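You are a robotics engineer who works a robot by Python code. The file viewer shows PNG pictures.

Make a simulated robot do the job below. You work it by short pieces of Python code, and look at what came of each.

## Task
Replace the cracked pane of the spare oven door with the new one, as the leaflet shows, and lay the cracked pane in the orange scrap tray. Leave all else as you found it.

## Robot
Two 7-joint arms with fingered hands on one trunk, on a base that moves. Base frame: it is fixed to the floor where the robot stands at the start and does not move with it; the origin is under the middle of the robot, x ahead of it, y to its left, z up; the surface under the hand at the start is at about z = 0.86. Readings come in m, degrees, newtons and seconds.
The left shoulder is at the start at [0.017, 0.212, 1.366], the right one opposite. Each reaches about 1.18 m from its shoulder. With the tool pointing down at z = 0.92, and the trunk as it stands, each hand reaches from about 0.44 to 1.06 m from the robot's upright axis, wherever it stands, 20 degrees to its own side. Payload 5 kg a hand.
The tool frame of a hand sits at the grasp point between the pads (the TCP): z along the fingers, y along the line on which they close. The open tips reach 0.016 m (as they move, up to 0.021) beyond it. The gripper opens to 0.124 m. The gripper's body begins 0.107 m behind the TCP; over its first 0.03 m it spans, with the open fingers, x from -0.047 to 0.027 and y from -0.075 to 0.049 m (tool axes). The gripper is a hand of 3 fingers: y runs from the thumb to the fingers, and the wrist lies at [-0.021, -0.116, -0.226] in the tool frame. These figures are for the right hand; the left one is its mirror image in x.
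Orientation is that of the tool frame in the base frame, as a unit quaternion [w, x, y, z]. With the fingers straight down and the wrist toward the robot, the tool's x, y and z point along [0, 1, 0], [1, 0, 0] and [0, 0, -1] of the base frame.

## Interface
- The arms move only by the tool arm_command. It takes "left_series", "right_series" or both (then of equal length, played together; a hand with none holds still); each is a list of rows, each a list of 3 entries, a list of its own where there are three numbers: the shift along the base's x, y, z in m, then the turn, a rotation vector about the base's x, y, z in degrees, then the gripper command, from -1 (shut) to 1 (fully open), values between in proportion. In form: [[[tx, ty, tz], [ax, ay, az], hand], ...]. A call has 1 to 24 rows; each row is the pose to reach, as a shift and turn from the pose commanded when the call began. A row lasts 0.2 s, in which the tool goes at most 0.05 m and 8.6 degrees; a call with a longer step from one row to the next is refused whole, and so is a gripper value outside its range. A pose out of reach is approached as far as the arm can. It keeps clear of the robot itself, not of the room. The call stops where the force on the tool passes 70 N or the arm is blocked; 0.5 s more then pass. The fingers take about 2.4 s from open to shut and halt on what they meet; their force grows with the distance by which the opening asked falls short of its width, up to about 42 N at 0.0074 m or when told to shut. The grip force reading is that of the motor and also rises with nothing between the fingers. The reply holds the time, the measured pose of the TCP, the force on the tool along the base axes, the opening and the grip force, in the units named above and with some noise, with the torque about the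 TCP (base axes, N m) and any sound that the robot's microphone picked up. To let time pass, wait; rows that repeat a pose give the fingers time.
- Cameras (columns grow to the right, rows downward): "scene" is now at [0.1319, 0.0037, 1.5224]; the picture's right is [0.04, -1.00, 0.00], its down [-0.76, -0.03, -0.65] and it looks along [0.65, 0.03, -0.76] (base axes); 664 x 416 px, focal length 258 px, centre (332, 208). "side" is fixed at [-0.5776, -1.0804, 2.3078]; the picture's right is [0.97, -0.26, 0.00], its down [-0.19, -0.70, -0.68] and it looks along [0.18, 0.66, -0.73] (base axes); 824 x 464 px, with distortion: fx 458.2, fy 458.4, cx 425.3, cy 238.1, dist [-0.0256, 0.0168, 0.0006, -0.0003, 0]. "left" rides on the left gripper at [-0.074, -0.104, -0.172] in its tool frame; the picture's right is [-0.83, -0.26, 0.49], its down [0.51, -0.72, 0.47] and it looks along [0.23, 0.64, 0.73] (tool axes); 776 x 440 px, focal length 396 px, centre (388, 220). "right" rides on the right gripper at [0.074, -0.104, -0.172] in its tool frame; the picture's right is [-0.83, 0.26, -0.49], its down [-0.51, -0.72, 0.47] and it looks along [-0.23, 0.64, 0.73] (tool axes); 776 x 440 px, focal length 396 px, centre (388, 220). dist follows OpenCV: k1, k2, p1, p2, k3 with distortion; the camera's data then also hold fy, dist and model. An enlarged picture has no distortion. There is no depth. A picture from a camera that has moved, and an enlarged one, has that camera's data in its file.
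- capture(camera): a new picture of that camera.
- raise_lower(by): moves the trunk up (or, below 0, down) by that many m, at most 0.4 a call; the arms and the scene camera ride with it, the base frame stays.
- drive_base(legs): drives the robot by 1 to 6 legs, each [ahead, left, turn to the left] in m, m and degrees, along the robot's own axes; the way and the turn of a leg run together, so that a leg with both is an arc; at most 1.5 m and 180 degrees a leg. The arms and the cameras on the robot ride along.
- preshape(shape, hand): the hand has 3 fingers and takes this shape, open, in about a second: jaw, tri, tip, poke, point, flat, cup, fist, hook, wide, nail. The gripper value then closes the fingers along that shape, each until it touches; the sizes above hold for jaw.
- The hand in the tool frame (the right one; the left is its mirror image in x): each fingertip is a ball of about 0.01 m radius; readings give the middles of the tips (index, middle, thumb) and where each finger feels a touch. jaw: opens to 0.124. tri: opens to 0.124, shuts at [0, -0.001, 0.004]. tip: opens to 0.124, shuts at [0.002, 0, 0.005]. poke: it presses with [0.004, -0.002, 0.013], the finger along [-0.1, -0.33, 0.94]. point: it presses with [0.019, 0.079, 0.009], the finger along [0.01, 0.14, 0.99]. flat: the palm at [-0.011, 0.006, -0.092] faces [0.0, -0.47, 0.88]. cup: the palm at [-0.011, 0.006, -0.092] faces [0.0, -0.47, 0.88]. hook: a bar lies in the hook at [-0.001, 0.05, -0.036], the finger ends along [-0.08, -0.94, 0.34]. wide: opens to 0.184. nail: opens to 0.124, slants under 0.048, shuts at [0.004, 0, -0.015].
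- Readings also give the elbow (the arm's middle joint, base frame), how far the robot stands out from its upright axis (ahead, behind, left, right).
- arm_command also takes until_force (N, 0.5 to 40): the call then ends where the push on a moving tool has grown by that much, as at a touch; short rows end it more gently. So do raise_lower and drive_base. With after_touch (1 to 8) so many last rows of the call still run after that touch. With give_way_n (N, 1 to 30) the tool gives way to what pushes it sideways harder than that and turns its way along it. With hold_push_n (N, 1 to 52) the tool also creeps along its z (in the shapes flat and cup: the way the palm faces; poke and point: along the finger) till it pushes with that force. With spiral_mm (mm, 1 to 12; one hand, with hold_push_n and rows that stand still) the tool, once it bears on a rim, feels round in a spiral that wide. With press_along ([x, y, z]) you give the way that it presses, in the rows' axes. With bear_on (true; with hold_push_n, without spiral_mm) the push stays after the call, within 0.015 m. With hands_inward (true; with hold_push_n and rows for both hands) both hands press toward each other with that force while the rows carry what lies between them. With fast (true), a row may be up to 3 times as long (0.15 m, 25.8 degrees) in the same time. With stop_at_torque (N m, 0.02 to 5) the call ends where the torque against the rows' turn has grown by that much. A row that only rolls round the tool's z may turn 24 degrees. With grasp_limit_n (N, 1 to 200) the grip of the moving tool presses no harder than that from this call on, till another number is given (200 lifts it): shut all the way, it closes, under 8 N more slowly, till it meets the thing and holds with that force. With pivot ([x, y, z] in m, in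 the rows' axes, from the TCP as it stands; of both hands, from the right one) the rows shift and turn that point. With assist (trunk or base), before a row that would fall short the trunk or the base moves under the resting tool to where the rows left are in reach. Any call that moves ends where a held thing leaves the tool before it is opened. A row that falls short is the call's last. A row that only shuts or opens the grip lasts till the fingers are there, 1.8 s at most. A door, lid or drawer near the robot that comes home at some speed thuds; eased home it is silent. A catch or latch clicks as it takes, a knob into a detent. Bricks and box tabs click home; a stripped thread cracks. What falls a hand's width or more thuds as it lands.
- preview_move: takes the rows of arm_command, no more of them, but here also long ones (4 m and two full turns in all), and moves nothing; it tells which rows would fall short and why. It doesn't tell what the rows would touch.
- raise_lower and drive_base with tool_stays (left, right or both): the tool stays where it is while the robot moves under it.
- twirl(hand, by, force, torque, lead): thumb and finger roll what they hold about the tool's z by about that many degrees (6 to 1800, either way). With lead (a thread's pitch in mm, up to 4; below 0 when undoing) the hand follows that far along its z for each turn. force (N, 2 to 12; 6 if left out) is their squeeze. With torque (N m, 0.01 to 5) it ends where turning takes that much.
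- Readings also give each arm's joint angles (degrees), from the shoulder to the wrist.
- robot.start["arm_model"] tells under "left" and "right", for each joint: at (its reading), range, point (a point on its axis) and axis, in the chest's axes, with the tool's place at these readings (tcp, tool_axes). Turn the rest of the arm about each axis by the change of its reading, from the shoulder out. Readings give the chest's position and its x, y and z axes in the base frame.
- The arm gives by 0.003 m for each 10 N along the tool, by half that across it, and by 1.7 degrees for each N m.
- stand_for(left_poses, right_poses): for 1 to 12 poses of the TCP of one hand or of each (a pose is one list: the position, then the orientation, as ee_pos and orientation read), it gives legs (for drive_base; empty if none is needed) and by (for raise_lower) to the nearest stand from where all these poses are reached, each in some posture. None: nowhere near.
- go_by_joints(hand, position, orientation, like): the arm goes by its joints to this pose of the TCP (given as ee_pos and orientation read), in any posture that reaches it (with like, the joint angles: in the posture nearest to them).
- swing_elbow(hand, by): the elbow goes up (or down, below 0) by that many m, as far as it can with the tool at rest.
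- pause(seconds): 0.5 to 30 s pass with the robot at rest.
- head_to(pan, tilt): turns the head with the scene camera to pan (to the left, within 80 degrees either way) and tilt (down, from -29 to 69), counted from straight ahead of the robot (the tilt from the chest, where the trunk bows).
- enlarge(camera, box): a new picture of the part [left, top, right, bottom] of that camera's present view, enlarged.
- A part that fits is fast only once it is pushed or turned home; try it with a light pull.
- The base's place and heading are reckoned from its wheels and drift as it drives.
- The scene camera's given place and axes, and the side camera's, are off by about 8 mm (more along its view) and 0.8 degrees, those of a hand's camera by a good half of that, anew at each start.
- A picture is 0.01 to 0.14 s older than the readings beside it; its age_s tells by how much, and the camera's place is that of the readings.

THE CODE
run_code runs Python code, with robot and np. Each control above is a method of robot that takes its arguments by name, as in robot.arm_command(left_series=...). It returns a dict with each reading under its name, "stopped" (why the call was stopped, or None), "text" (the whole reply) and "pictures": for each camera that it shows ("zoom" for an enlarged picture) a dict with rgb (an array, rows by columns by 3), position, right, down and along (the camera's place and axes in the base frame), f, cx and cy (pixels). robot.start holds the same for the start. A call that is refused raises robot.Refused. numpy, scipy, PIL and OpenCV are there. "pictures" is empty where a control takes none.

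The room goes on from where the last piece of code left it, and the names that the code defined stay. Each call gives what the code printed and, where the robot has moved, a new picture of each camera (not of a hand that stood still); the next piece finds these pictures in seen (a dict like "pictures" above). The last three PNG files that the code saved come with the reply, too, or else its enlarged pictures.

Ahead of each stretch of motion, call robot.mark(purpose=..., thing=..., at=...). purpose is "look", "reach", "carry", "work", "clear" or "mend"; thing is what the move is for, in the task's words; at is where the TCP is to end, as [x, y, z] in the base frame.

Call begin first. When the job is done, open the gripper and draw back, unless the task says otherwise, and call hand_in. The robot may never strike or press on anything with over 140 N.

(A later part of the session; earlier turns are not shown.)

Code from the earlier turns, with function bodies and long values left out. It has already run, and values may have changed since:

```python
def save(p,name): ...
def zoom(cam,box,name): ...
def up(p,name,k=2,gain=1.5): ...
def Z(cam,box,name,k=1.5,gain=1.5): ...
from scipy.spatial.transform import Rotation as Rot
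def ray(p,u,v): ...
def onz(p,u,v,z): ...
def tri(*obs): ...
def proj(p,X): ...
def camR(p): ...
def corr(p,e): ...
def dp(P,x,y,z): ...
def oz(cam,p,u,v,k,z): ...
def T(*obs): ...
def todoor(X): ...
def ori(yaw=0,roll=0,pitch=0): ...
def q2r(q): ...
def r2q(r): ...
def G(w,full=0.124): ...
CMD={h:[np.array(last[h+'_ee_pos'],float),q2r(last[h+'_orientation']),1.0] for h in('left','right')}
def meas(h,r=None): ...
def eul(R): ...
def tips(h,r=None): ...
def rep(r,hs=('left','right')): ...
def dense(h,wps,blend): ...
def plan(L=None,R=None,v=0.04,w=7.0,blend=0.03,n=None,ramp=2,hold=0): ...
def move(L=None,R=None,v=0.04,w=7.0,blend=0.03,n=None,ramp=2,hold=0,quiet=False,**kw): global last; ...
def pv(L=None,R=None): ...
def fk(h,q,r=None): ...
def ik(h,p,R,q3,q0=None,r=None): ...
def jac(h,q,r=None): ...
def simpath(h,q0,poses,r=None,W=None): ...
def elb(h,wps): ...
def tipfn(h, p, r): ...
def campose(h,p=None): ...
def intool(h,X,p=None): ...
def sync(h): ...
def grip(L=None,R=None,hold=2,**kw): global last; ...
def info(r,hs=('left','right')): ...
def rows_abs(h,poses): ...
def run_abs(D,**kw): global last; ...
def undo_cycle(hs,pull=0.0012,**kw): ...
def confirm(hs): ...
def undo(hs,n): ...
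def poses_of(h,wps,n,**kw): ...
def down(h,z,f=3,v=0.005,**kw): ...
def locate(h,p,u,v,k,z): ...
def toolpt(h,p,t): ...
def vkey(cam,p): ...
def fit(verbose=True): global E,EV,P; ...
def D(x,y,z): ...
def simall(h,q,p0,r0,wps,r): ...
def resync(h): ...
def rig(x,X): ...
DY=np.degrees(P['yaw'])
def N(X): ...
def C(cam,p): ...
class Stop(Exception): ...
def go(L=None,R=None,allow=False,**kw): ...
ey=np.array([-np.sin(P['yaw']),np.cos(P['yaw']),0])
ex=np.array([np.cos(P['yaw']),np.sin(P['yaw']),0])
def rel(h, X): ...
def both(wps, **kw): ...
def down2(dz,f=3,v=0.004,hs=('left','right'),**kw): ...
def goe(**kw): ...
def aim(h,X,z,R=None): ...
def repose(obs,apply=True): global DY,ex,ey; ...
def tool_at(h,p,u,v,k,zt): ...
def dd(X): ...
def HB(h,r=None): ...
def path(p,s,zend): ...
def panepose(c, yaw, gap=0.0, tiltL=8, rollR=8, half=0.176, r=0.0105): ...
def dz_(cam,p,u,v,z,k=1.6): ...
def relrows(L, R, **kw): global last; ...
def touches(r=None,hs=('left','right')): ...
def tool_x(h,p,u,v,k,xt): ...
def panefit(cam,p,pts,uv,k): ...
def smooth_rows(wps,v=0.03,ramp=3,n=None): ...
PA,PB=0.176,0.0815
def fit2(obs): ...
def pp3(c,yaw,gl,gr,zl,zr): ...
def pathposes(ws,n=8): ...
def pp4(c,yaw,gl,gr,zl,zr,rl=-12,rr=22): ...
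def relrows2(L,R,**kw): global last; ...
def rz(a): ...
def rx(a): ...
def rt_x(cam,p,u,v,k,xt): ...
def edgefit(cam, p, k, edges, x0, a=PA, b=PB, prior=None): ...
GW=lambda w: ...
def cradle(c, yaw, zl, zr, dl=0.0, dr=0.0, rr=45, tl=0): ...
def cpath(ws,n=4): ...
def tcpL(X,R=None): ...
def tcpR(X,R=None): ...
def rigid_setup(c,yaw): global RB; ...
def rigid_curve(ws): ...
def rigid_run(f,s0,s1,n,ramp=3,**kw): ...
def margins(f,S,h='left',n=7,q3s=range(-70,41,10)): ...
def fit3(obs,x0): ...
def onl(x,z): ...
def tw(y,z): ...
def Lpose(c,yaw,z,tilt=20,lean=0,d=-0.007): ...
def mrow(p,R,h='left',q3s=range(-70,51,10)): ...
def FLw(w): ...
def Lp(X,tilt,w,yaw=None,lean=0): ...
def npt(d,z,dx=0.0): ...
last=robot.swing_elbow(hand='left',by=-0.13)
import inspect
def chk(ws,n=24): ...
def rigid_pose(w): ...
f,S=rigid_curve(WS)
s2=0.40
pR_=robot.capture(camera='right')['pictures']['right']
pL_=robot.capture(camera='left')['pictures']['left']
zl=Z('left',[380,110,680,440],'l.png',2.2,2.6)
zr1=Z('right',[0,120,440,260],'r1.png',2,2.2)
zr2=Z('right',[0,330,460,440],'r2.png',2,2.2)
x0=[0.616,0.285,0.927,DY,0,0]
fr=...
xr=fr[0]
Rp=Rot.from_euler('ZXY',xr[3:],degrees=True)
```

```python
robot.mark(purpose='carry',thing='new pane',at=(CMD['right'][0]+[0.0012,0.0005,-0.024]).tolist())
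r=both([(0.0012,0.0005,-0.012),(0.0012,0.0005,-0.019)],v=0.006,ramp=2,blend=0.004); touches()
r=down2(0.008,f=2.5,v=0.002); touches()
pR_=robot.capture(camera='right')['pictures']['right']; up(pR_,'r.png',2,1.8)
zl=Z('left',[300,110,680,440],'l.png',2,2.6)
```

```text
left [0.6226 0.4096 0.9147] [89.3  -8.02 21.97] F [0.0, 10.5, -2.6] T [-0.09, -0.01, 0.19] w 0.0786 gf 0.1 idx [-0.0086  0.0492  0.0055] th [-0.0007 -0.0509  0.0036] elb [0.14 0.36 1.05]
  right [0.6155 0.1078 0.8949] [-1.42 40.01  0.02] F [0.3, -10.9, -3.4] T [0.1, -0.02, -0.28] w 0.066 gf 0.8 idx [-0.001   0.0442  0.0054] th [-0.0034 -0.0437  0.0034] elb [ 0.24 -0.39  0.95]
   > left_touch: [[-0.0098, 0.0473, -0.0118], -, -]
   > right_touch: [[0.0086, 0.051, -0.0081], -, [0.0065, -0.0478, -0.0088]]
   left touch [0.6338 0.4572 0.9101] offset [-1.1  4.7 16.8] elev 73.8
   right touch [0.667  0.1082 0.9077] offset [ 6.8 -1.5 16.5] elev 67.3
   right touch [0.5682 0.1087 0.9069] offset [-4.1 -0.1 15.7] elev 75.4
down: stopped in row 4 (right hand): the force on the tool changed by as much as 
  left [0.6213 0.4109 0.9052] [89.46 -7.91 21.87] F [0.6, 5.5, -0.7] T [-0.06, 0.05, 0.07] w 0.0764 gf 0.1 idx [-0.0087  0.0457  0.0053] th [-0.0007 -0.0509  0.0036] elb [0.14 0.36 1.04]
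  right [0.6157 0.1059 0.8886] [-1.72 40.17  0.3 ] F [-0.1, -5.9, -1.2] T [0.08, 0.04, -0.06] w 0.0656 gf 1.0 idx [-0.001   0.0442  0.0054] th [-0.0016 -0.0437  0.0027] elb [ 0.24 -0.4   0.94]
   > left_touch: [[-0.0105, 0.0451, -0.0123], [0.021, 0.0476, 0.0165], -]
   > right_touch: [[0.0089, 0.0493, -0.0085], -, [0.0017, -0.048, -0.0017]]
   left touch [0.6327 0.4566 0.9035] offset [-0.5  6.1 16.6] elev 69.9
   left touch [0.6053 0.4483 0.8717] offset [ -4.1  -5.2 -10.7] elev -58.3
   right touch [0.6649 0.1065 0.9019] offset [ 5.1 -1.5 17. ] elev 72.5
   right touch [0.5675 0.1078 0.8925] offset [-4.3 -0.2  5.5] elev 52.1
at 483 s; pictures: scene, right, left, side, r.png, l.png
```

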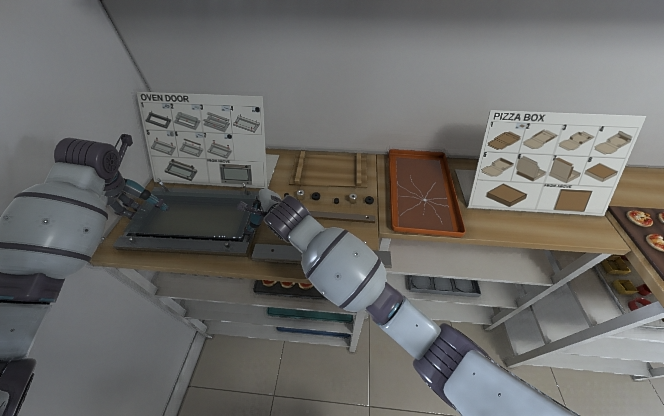

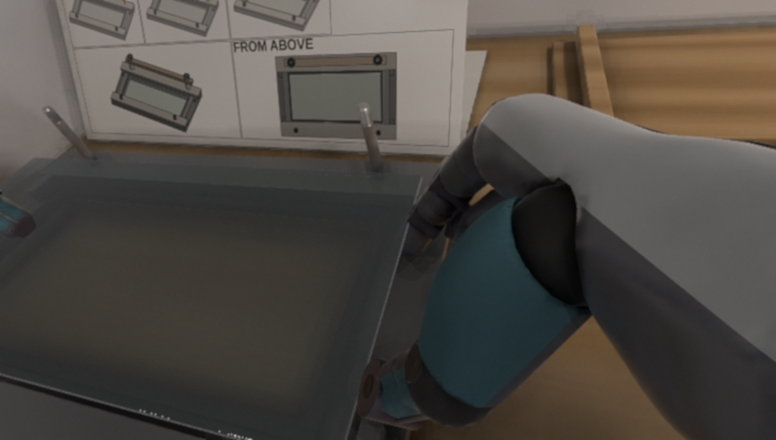

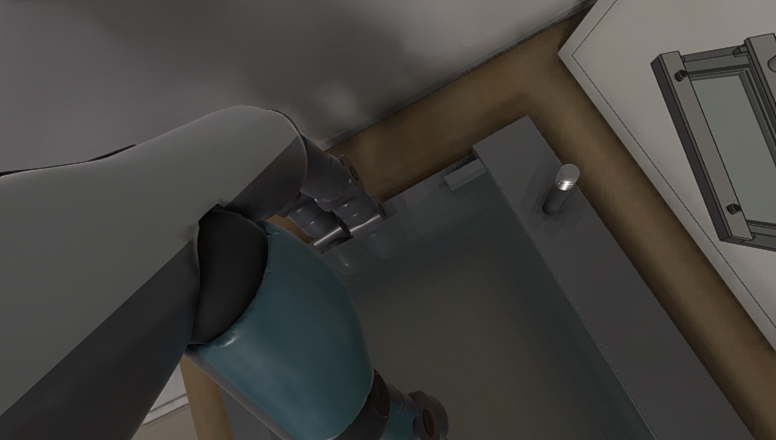

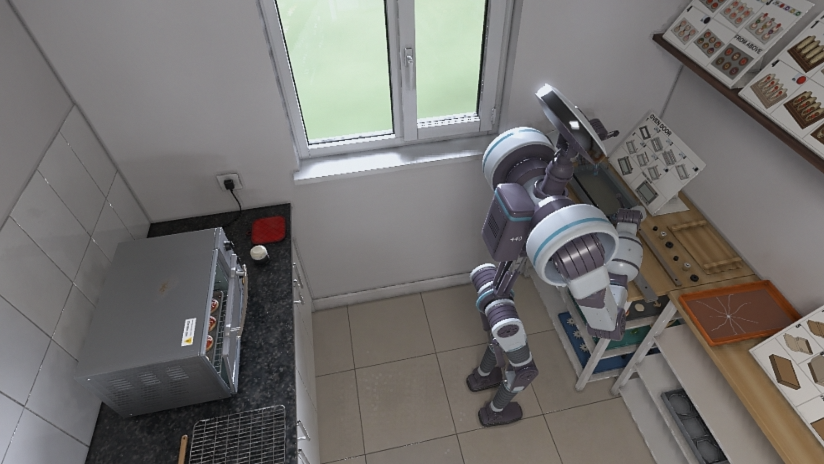

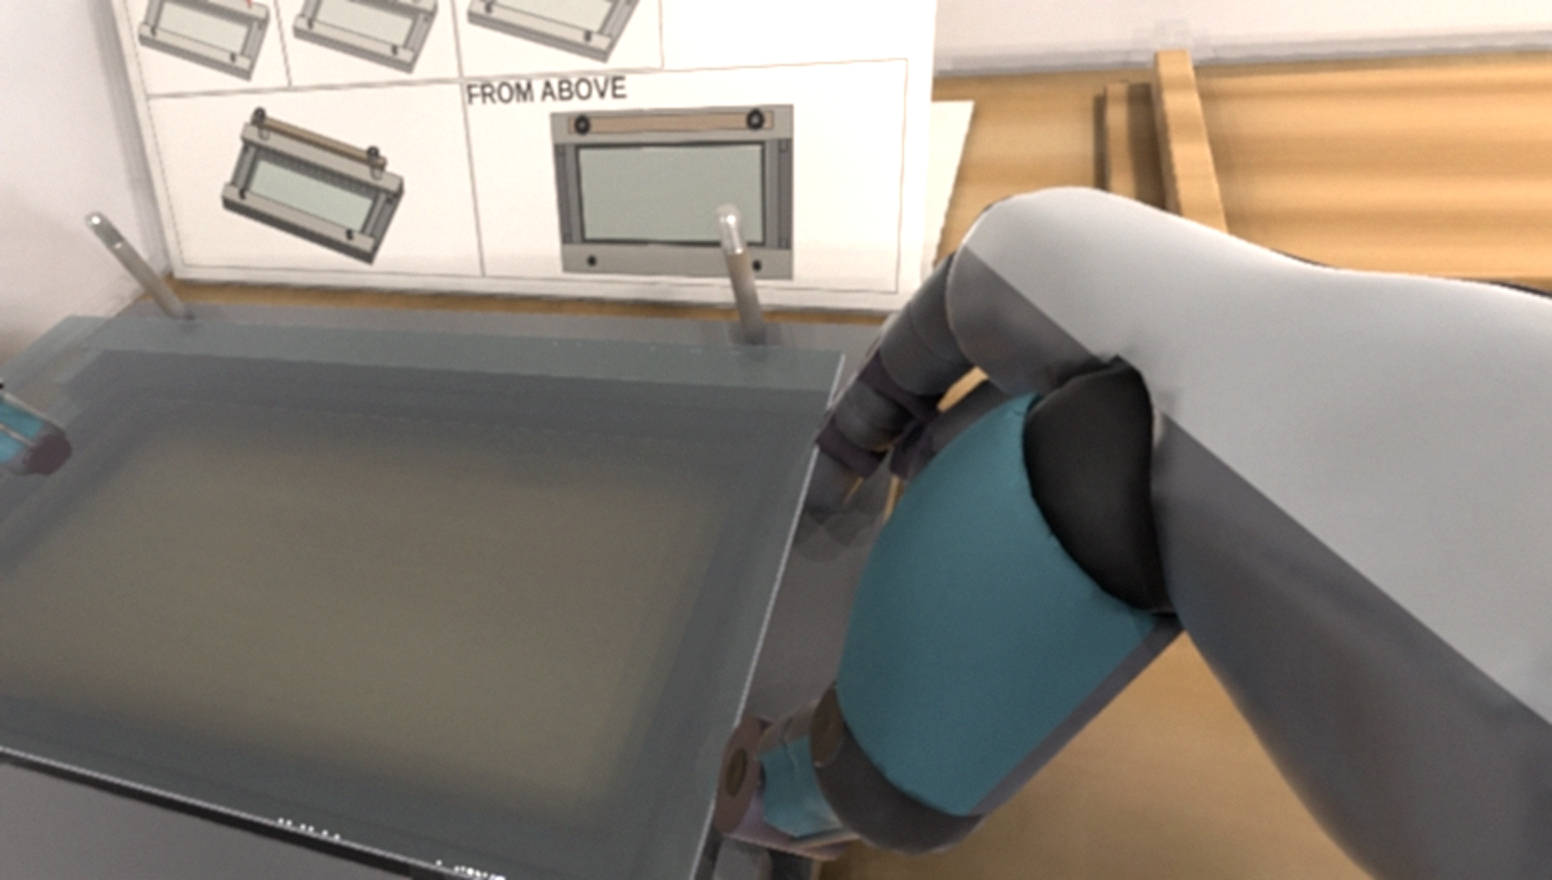

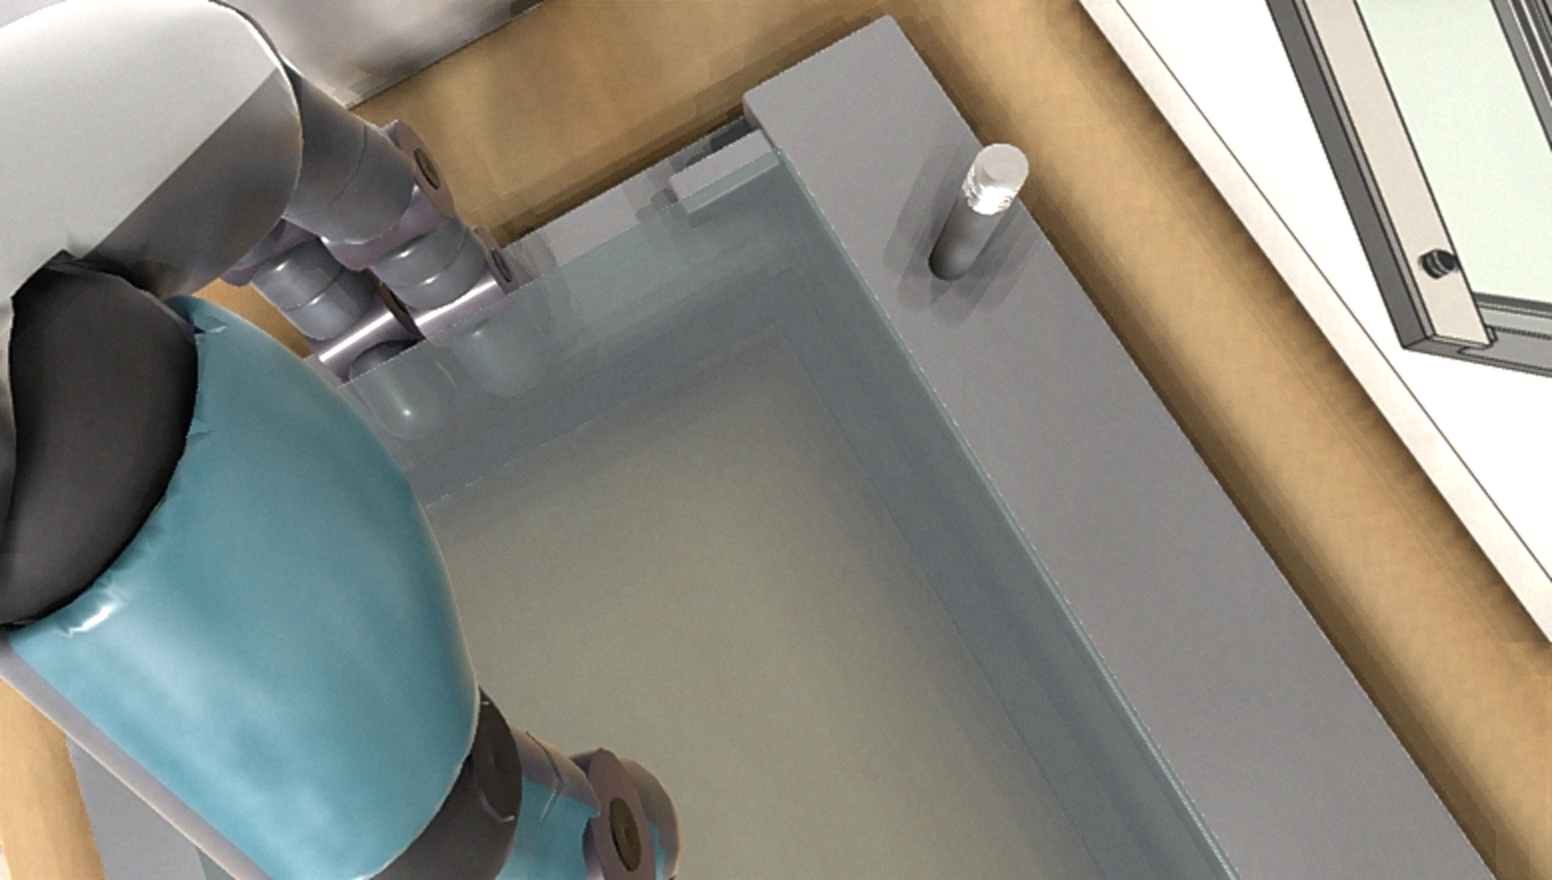

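```python
print('L rail',[dz_('left',zl,u,v,0.885,2) for u,v in [(745,95),(1222,878),(889,15)]],'stop',[dz_('left',zl,u,v,0.884,2) for u,v in [(670,180),(690,212),(778,165),(760,130)]],'stud',dz_('left',zl,1001,166,0.942,2))
for z in (0.903,0.906,0.909): print('L pane',z,[dz_('left',zl,u,v,z,2) for u,v in [(778,150),(1240,878),(512,291),(342,383)]])
x0=[0.616,0.285,0.903,DY,0,0]
fr=edgefit('right',pR_,2,{(PB,PA):[(67,316)],(PB,-PA):[(842,352)],'right':[(818,445),(778,590),(692,880)],'near':[(0,747),(285,823),(500,879)]},x0,prior={4:3,5:3})
print(fr); xr=fr[0]; Rp=Rot.from_euler('ZXY',xr[3:],degrees=True)
for sx,sy in ((1,1),(1,-1),(-1,1),(-1,-1)):
    c=xr[:3]+Rp.apply([sx*PB,sy*PA,0]); print(' corner',sx,sy,np.round(dd(c),4),c[2].round(4))
print('R near rail',[dz_('right',pR_,u,v,0.885,2) for u,v in [(0,768),(400,879)]],'far',[dz_('right',pR_,u,v,0.885,2) for u,v in [(110,350),(825,392)]],'stud',dz_('right',pR_,728,212,0.942,2))
print(last['text'])
```

```text
L rail [array([0.0826, 0.1939]), array([0.0817, 0.0254]), array([0.1176, 0.1941])] stop [array([0.0593, 0.1851]), array([0.0596, 0.1763]), array([0.081 , 0.1763]), array([0.0816, 0.1854])] stud [0.0994 0.1402]
L pane 0.903 [array([0.0792, 0.1728]), array([0.081 , 0.0308]), array([0.0189, 0.1733]), array([-0.0219,  0.1733])]
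L pane 0.906 [array([0.0787, 0.1718]), array([0.0804, 0.0319]), array([0.0192, 0.1723]), array([-0.021 ,  0.1722])]
L pane 0.909 [array([0.0782, 0.1708]), array([0.0798, 0.0329]), array([0.0195, 0.1712]), array([-0.0201,  0.1712])]
(array([ 0.6192,  0.2823,  0.9019, -0.8222,  0.2314, -1.139 ]), np.float64(0.33))
 corner 1 1 [0.0787 0.1738] 0.9042
 corner 1 -1 [ 0.0807 -0.1782] 0.9028
 corner -1 1 [-0.0843  0.1729] 0.901
 corner -1 -1 [-0.0822 -0.1791] 0.8996
R near rail [array([-0.0865,  0.0259]), array([-0.0852, -0.1074])] far [array([0.0788, 0.1672]), array([ 0.0803, -0.1699])] stud [ 0.099  -0.1417]
clock: 482.7
left_ee_pos: [0.6212, 0.4103, 0.9075]
left_orientation: [0.068, 0.017, 0.979, -0.191]
left_force: [0.6, 5.5, -0.7]
left_wrist_torque: [-0.06, 0.05, 0.07]
left_grip_width: 0.0764
left_gripper_force: 0.1
left_shape: jaw
left_fingertips: [[-0.0087, 0.0457, 0.0053], [0.0155, 0.0487, 0.0052], [-0.0007, -0.0509, 0.0036]]
left_touch: [[-0.0105, 0.0451, -0.0123], [0.021, 0.0476, 0.0165], -]
left_joint angles: [23.9, 44.1, 2.3, 92.3, 28.9, -99.2, 87.2]
left_elbow: [0.1367, 0.3634, 1.0446]
right_ee_pos: [0.6155, 0.1064, 0.8899]
right_orientation: [-0.241, 0.673, 0.655, 0.244]
right_force: [-0.1, -5.9, -1.2]
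right_wrist_torque: [0.08, 0.04, -0.06]
right_grip_width: 0.0656
right_gripper_force: 1.0
right_shape: tip
right_fingertips: [[-0.001, 0.0442, 0.0054], [-0.0135, -0.0046, -0.0592], [-0.0016, -0.0437, 0.0027]]
right_touch: [[0.0089, 0.0493, -0.0085], -, [0.0017, -0.048, -0.0017]]
right_joint angles: [34.6, 3.7, -51.2, 95.6, 7.9, -57.8, 72.5]
right_elbow: [0.2373, -0.3987, 0.9436]
left joints allow a turn about the tool's z of: [240.0, -90.0]
right joints allow a turn about the tool's z of: [130.0, -350.0]
trunk travel left (down, up): [-0.552, 0.011]
robot x, y, heading: [0.0033, -0.1825, -0.0]
stands out: [0.684, 0.26, 0.692, 0.297]
chest position: [-0.0037, -0.1813, 1.3739]
chest axes: [[0.9862, -0.0023, -0.1658], [0.0023, 1.0, -0.0002], [0.1658, -0.0002, 0.9862]]
head pan, tilt: [2.5, 49.5]
stops so far: 1
stopped in row 4 (right hand): the force on the tool changed by as much as was asked; the commanded pose now lies on the row's line, as far along as the tool got
at 483 s; pictures: none, as the robot has not moved
```

```python
XL=CMD['left'][0]+CMD['left'][1].apply(FLw(0.08)); pR,RR,gR=CMD['right']; print(XL,dd(XL))
robot.mark(purpose='carry',thing='new pane',at=(CMD['left'][0]+0.012*ey).tolist())
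n=12; Ls=[];Rs=[]
for i in range(n):
    t=(i+1)/n; t1=min(1,t*4)
    Ls.append(Lp(XL+ey*0.013*t+ex*0.001*t1+[0,0,0.001*t1],22-1.5*t,0.08,DY,8))
    Rs.append((pR+(ey*0.0012-ex*0.0004+[0,0,0.001])*t1,RR,gR))
r=run_abs({'left':Ls,'right':Rs}); info(r); touches(); print(last['stands out'])
pR_=robot.capture(camera='right')['pictures']['right']; up(pR_,'r.png',2,1.8)
zl=Z('left',[300,110,680,440],'l.png',2,2.6)
```

```text
[0.6199 0.4497 0.8831] [-0.0045  0.1647]
  left [0.6223 0.422  0.9062] [89.41 -7.72 20.59] F [-0.3, 2.3, -3.3] T [-0.09, 0.03, -0.02] w 0.0806 gf 0.0 idx [-0.0083  0.0516  0.0045] th [-0.0007 -0.0509  0.0036] elb [0.14 0.37 1.05]
  right [0.6159 0.1077 0.8886] [-1.53 39.82  0.21] F [-0.2, -2.6, -3.3] T [-0.04, -0.02, 0.0] w 0.0662 gf 0.7 idx [0.0004 0.044  0.0043] th [-0.0016 -0.0437  0.0027] elb [ 0.24 -0.39  0.94]
   > left_touch: [[-0.0093, 0.0471, -0.01], -, -]
   > right_touch: [[0.0032, 0.047, 0.015], -, [0.0029, -0.0499, 0.0149]]
   left touch [0.632  0.469  0.9012] offset [-1.1  0.9 15.1] elev 84.6
   right touch [0.6651 0.1189 0.8807] offset [ 3.2  8.9 -6.4] elev -34.1
   right touch [0.5683 0.1208 0.8808] offset [-6.  11.4 -6.5] elev -26.7
[0.684, 0.26, 0.704, 0.297]
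at 486 s; pictures: scene, left, side, r.png, l.png
```

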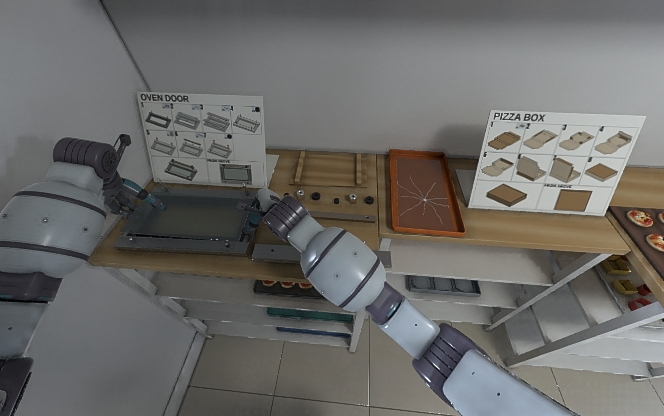

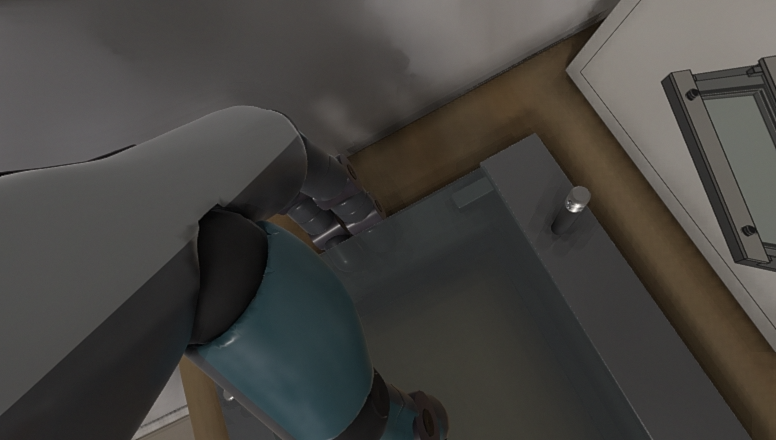

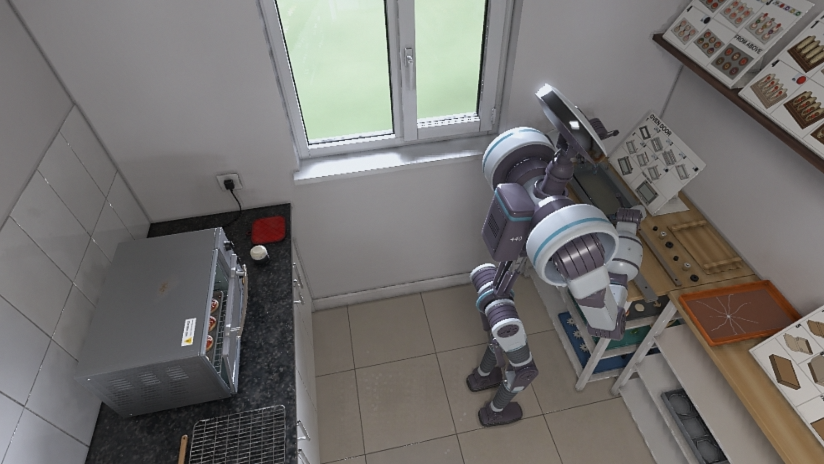

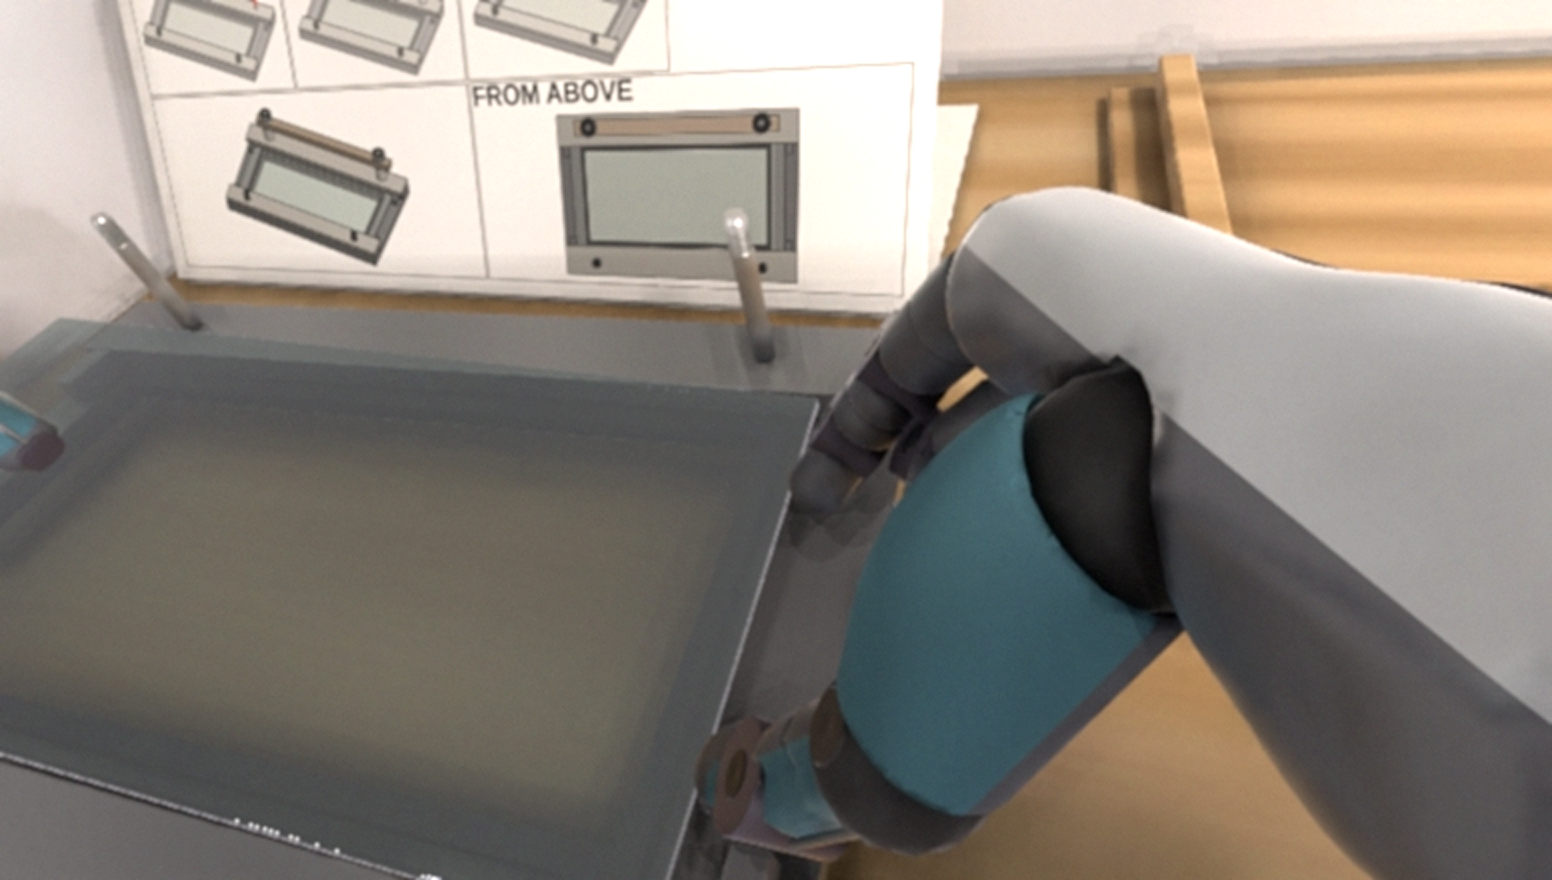

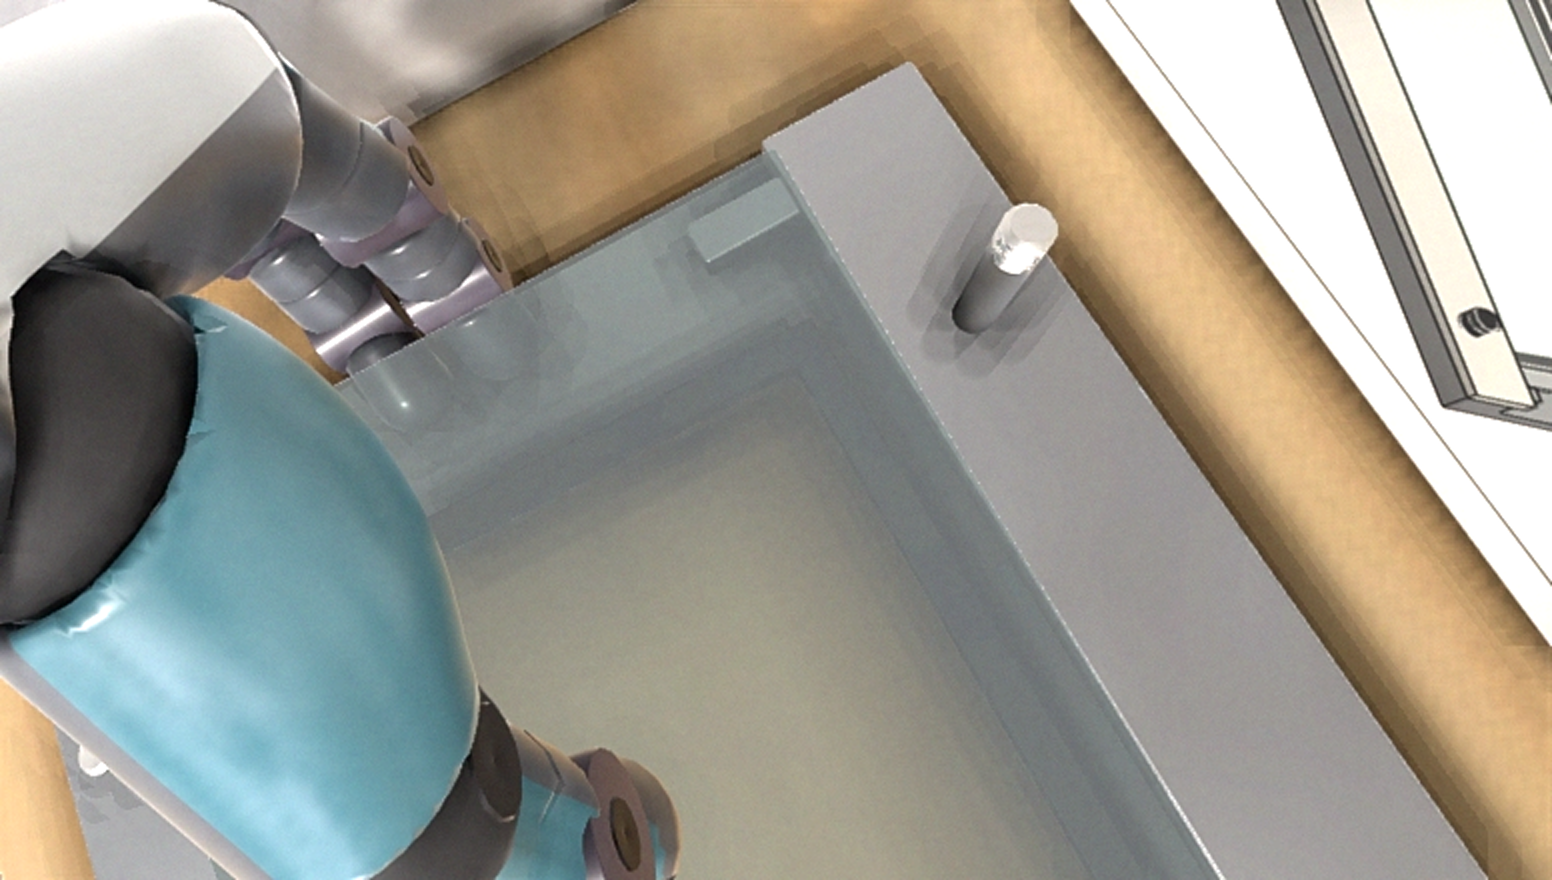

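```python
zr1=Z('right',[300,160,460,280],'r1.png',1.5,2.4)
zr2=Z('right',[100,330,420,440],'r2.png',1.8,2.2)
x0=[0.616,0.295,0.893,DY,3,0]
fr=edgefit('right',pR_,2,{(PB,PA):[(62,318)],(PB,-PA):[(817,398)],'right':[(792,492),(750,630),(668,880)],'near':[(0,753),(240,823),(430,878)]},x0,prior={4:10,5:3})
print(fr); xr=fr[0]; Rp=Rot.from_euler('ZXY',xr[3:],degrees=True)
for sx,sy in ((1,1),(1,-1),(-1,1),(-1,-1)):
    c=xr[:3]+Rp.apply([sx*PB,sy*PA,0]); print(' corner',sx,sy,np.round(dd(c),4),c[2].round(4))
print('L rail',[dz_('left',zl,u,v,0.885,2) for u,v in [(763,142),(909,62)]],'stop',[dz_('left',zl,u,v,0.884,2) for u,v in [(688,228),(708,262),(798,213),(777,178)]],'stud',dz_('left',zl,1029,226,0.942,2))
for z in (0.903,0.906): print('L pane',z,[dz_('left',zl,u,v,z,2) for u,v in [(773,150),(512,291),(338,385)]])
```

```text
(array([ 0.6194,  0.2948,  0.8889, -1.2759,  2.574 , -1.4295]), np.float64(0.48))
 corner 1 1 [0.08   0.1854] 0.8988
 corner 1 -1 [ 0.0793 -0.1662] 0.883
 corner -1 1 [-0.0829  0.186 ] 0.8948
 corner -1 -1 [-0.0837 -0.1657] 0.879
L rail [array([0.0815, 0.1946]), array([0.1166, 0.1948])] stop [array([0.0582, 0.1856]), array([0.0583, 0.1765]), array([0.08  , 0.1767]), array([0.0802, 0.186 ])] stud [0.0989 0.1407]
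L pane 0.903 [array([0.0794, 0.1852]), array([0.0193, 0.1852]), array([-0.0229,  0.1852])]
L pane 0.906 [array([0.0789, 0.1841]), array([0.0197, 0.184 ]), array([-0.0219,  0.1841])]
at 486 s; pictures: r1.png, r2.png
```

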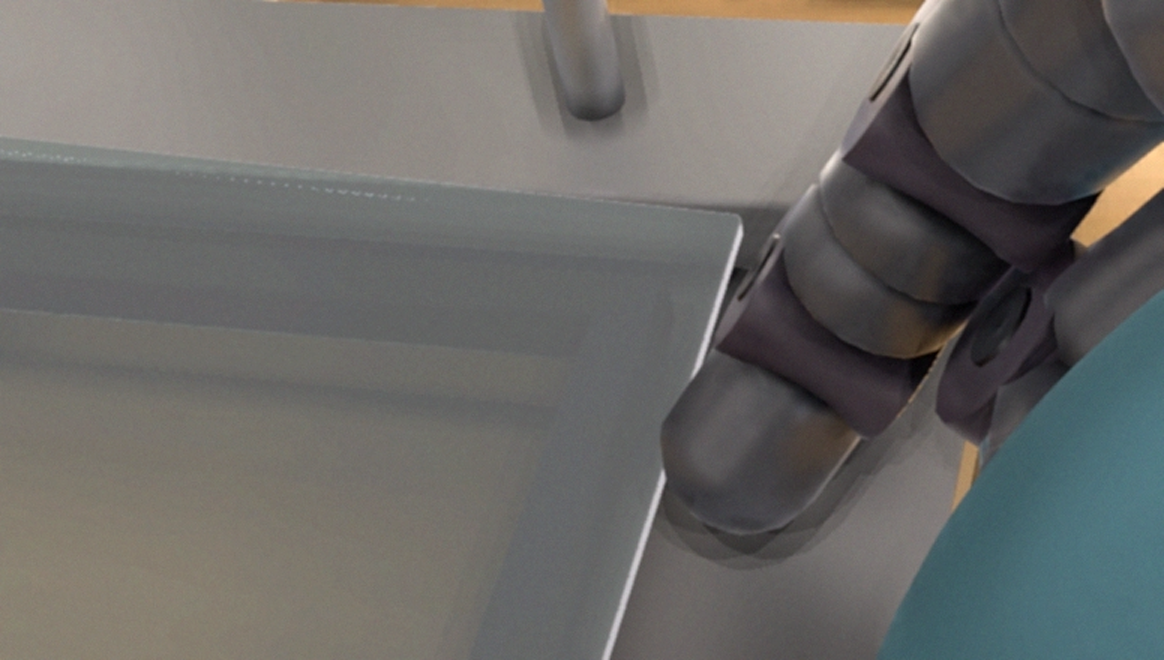

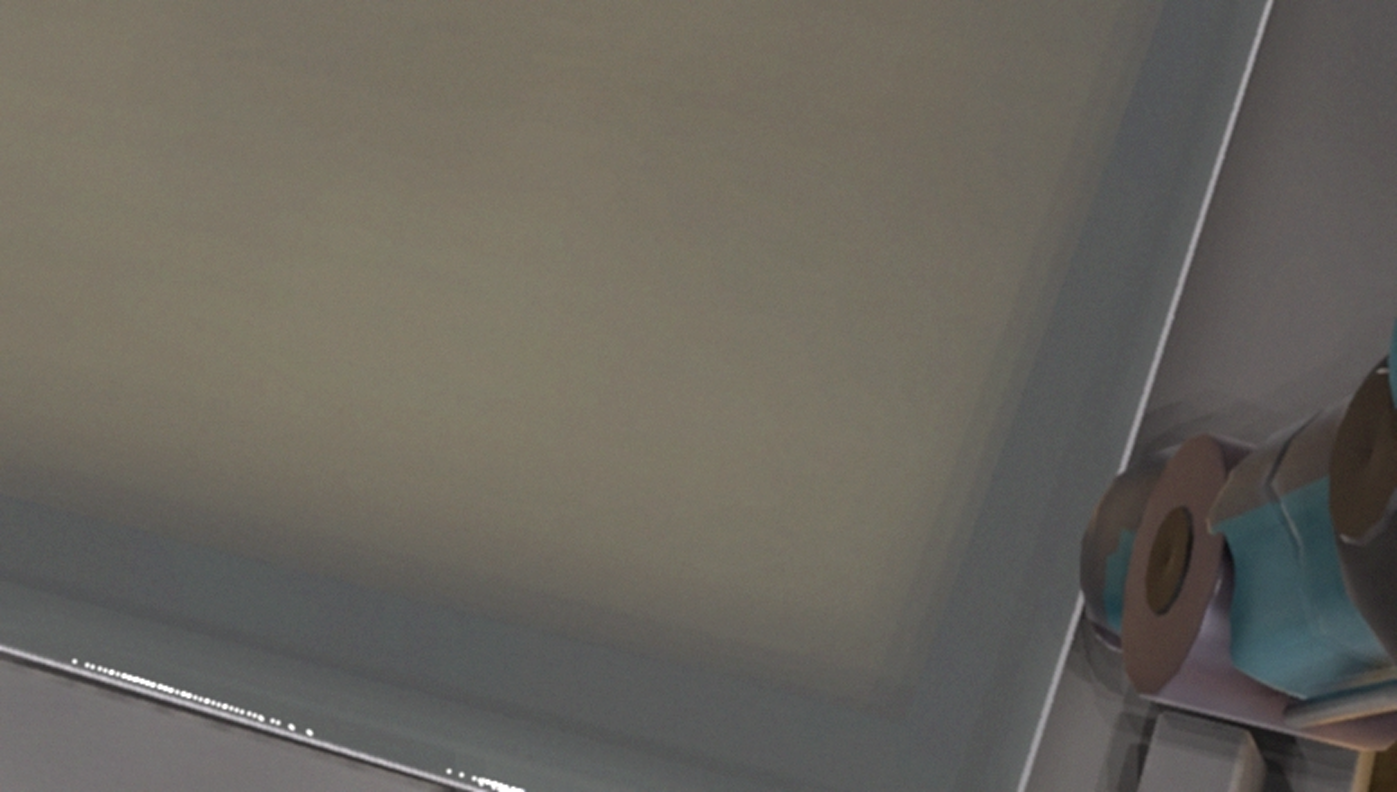

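```python
pL,RL,gL=CMD['left']; pR,RR,gR=CMD['right']
robot.mark(purpose='carry',thing='new pane',at=(pL-0.012*ey).tolist())
n=10; Ls=[];Rs=[]
for i in range(n):
    t=(i+1)/n
    Ls.append((pL-ey*0.012*t,RL,gL)); Rs.append((pR-ey*0.022*t+np.array([0,0,0.002])*min(1,3*t),RR,gR))
r=run_abs({'left':Ls,'right':Rs}); info(r); touches()
pR_=robot.capture(camera='right')['pictures']['right']; up(pR_,'r.png',2,1.8)
zl=Z('left',[300,110,680,440],'l.png',2,2.6)
```

```text
left [0.6224 0.4108 0.9063] [89.53 -7.81 20.44] F [-1.1, 5.2, -3.0] T [-0.08, 0.01, 0.04] w 0.0812 gf 0.0 idx [-0.0088  0.0523  0.0047] th [-0.0007 -0.0509  0.0036] elb [0.14 0.36 1.05]
  right [0.614  0.0889 0.8914] [-1.49 40.11  0.16] F [-1.8, 0.4, -0.1] T [0.0, -0.01, 0.0] w 0.0686 gf 0.1 idx [-0.001  0.045  0.005] th [ 0.0004 -0.0457  0.0034] elb [ 0.23 -0.41  0.94]
   > left_touch: [[-0.0092, 0.0479, -0.006], -, -]
   left touch [0.6329 0.4589 0.8965] offset [-1.2 -0.3 11.5] elev 83.9
at 488 s; pictures: scene, right, left, side, r.png, l.png
```

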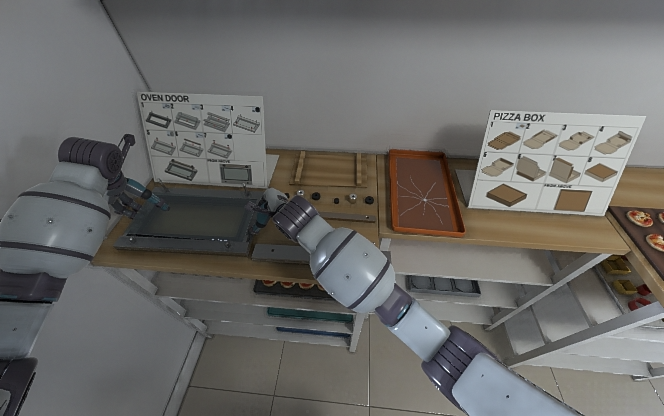

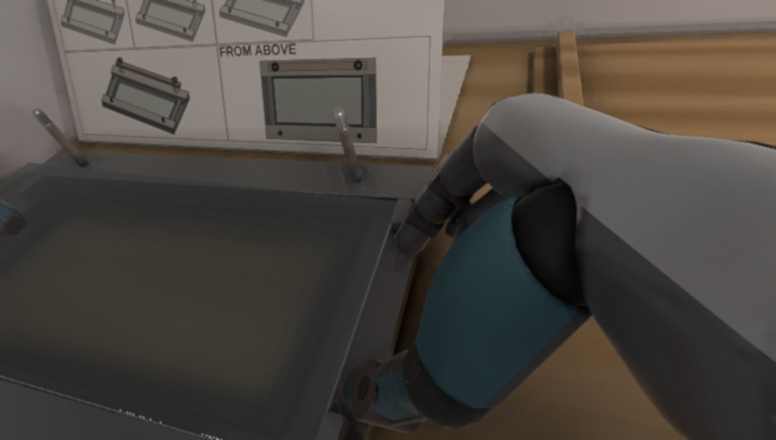

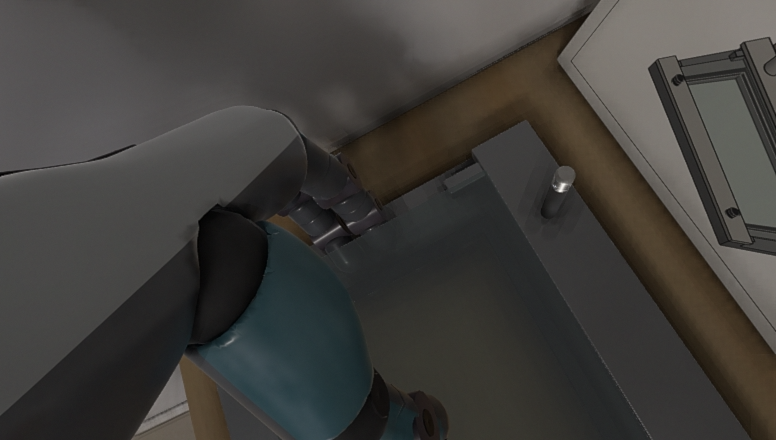

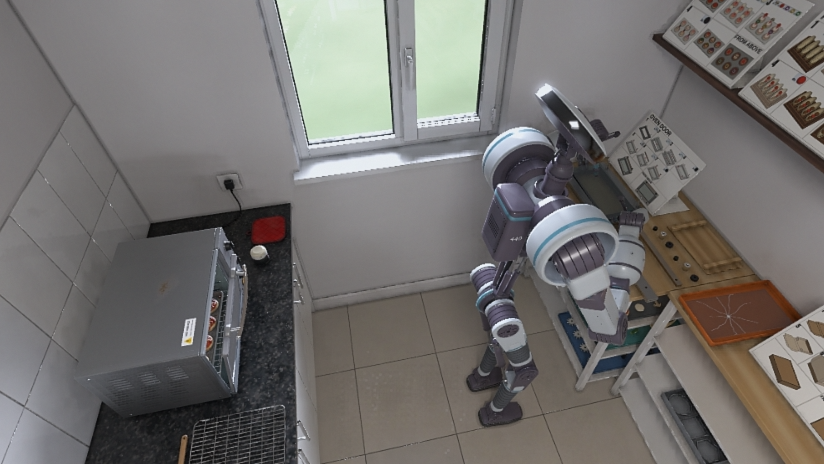

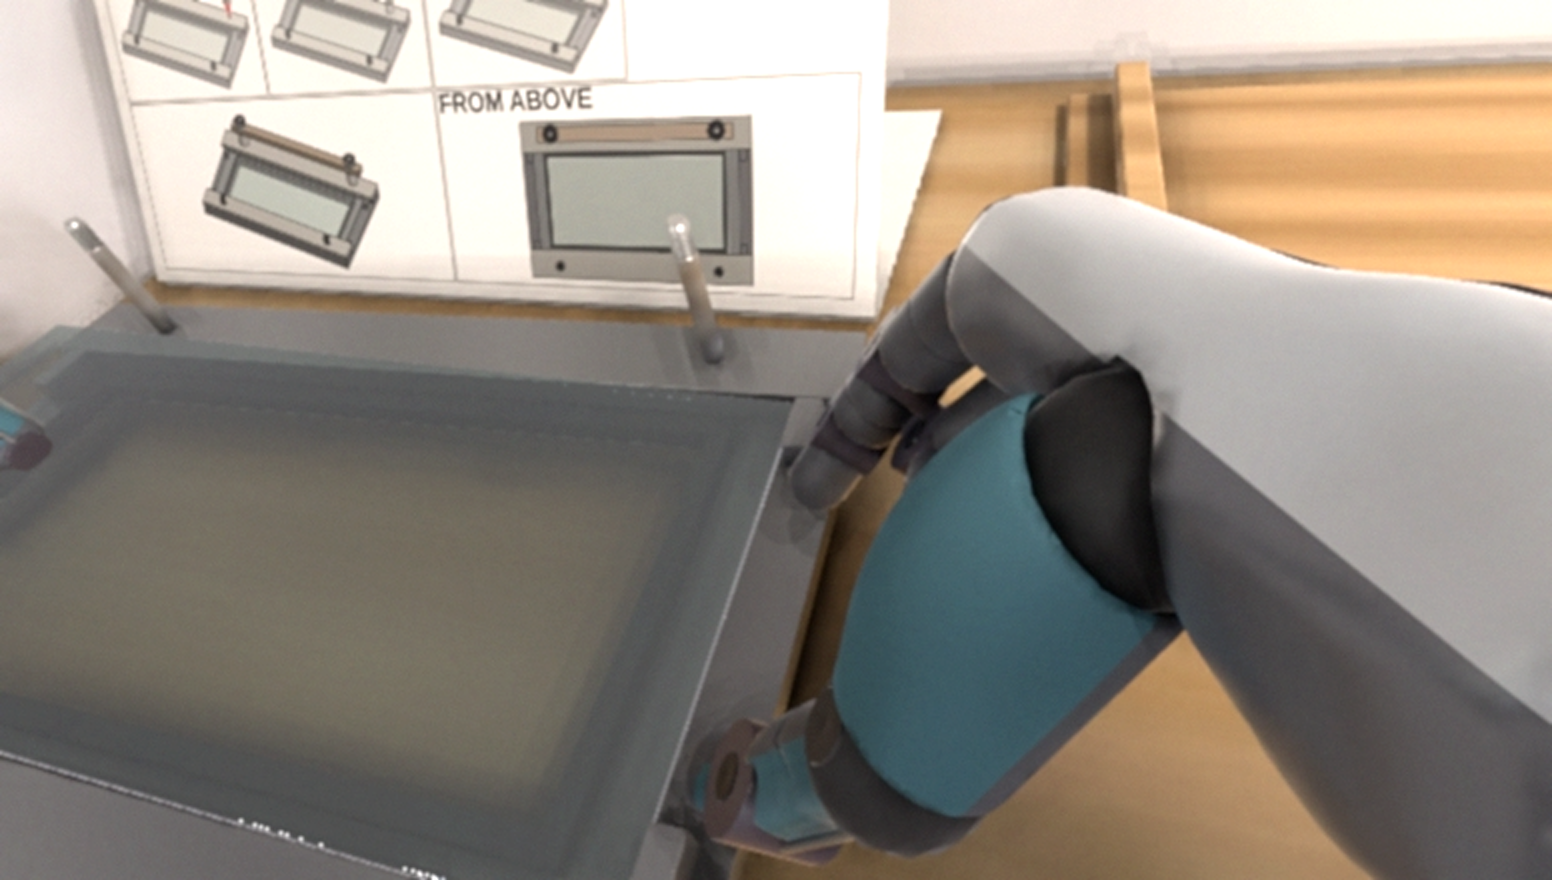

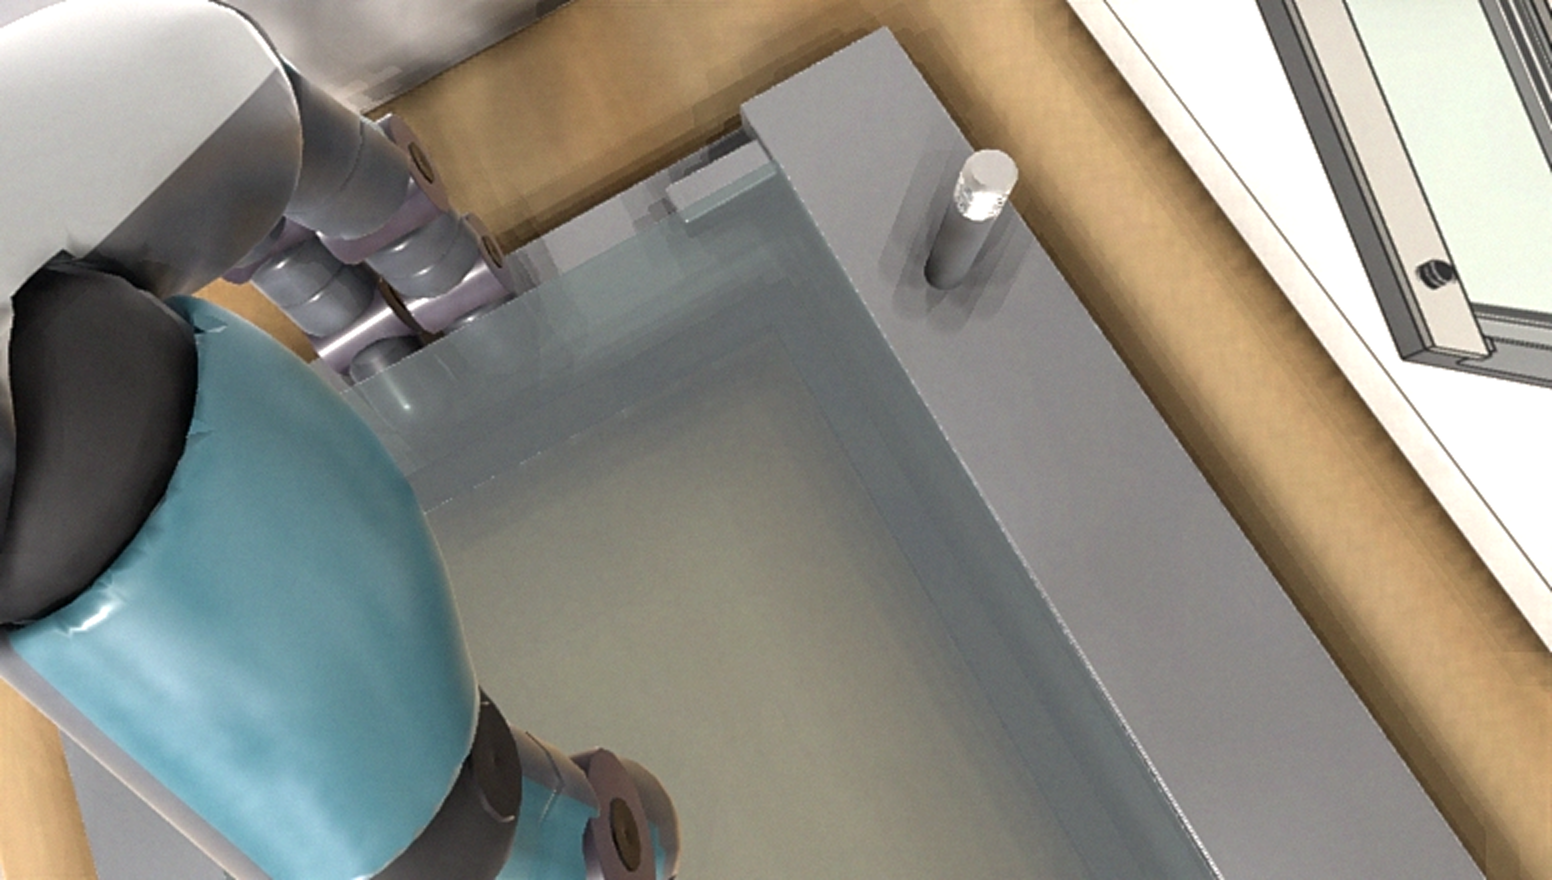

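```python
print('stop',[dz_('left',zl,u,v,0.884,2) for u,v in [(666,189),(686,222),(775,174)]],'rail',dz_('left',zl,741,105,0.885,2),'pane',[dz_('left',zl,u,v,0.900,2) for u,v in [(772,165),(512,301),(345,391)]])
XL=CMD['left'][0]+CMD['left'][1].apply(FLw(0.08))
robot.mark(purpose='carry',thing='new pane',at=(CMD['left'][0]+0.018*ey).tolist())
n=14; Ls=[]
for i in range(n):
    t=(i+1)/n
    Ls.append(Lp(XL+ey*0.019*t,20.5-2.5*t,0.08,DY,8))
r=run_abs({'left':Ls}); info(r); touches(); print(last['stands out'])
pR_=robot.capture(camera='right')['pictures']['right']; up(pR_,'r.png',2,1.8)
zl=Z('left',[300,110,680,440],'l.png',2,2.6)
```

```text
stop [array([0.0585, 0.1853]), array([0.0588, 0.1761]), array([0.0806, 0.1763])] rail [0.0819 0.1941] pane [array([0.0784, 0.1727]), array([0.0182, 0.1733]), array([-0.0228,  0.1732])]
  left [0.6219 0.4276 0.9045] [89.29 -7.87 17.8 ] F [-0.2, 0.2, 0.6] T [0.01, 0.0, 0.01] w 0.0781 gf 0.0 idx [-0.0083  0.0495  0.005 ] th [-0.0007 -0.0509  0.0036] elb [0.14 0.37 1.05]
  right [0.614  0.0886 0.8915] [-1.51 40.14  0.17] F [-0.2, -0.6, 0.1] T [0.0, -0.01, -0.01] w 0.0686 gf 0.1 idx [-0.001  0.045  0.005] th [ 0.0004 -0.0457  0.0034] elb [ 0.23 -0.41  0.94]
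[0.683, 0.26, 0.708, 0.31]
at 491 s; pictures: scene, left, side, r.png, l.png
```

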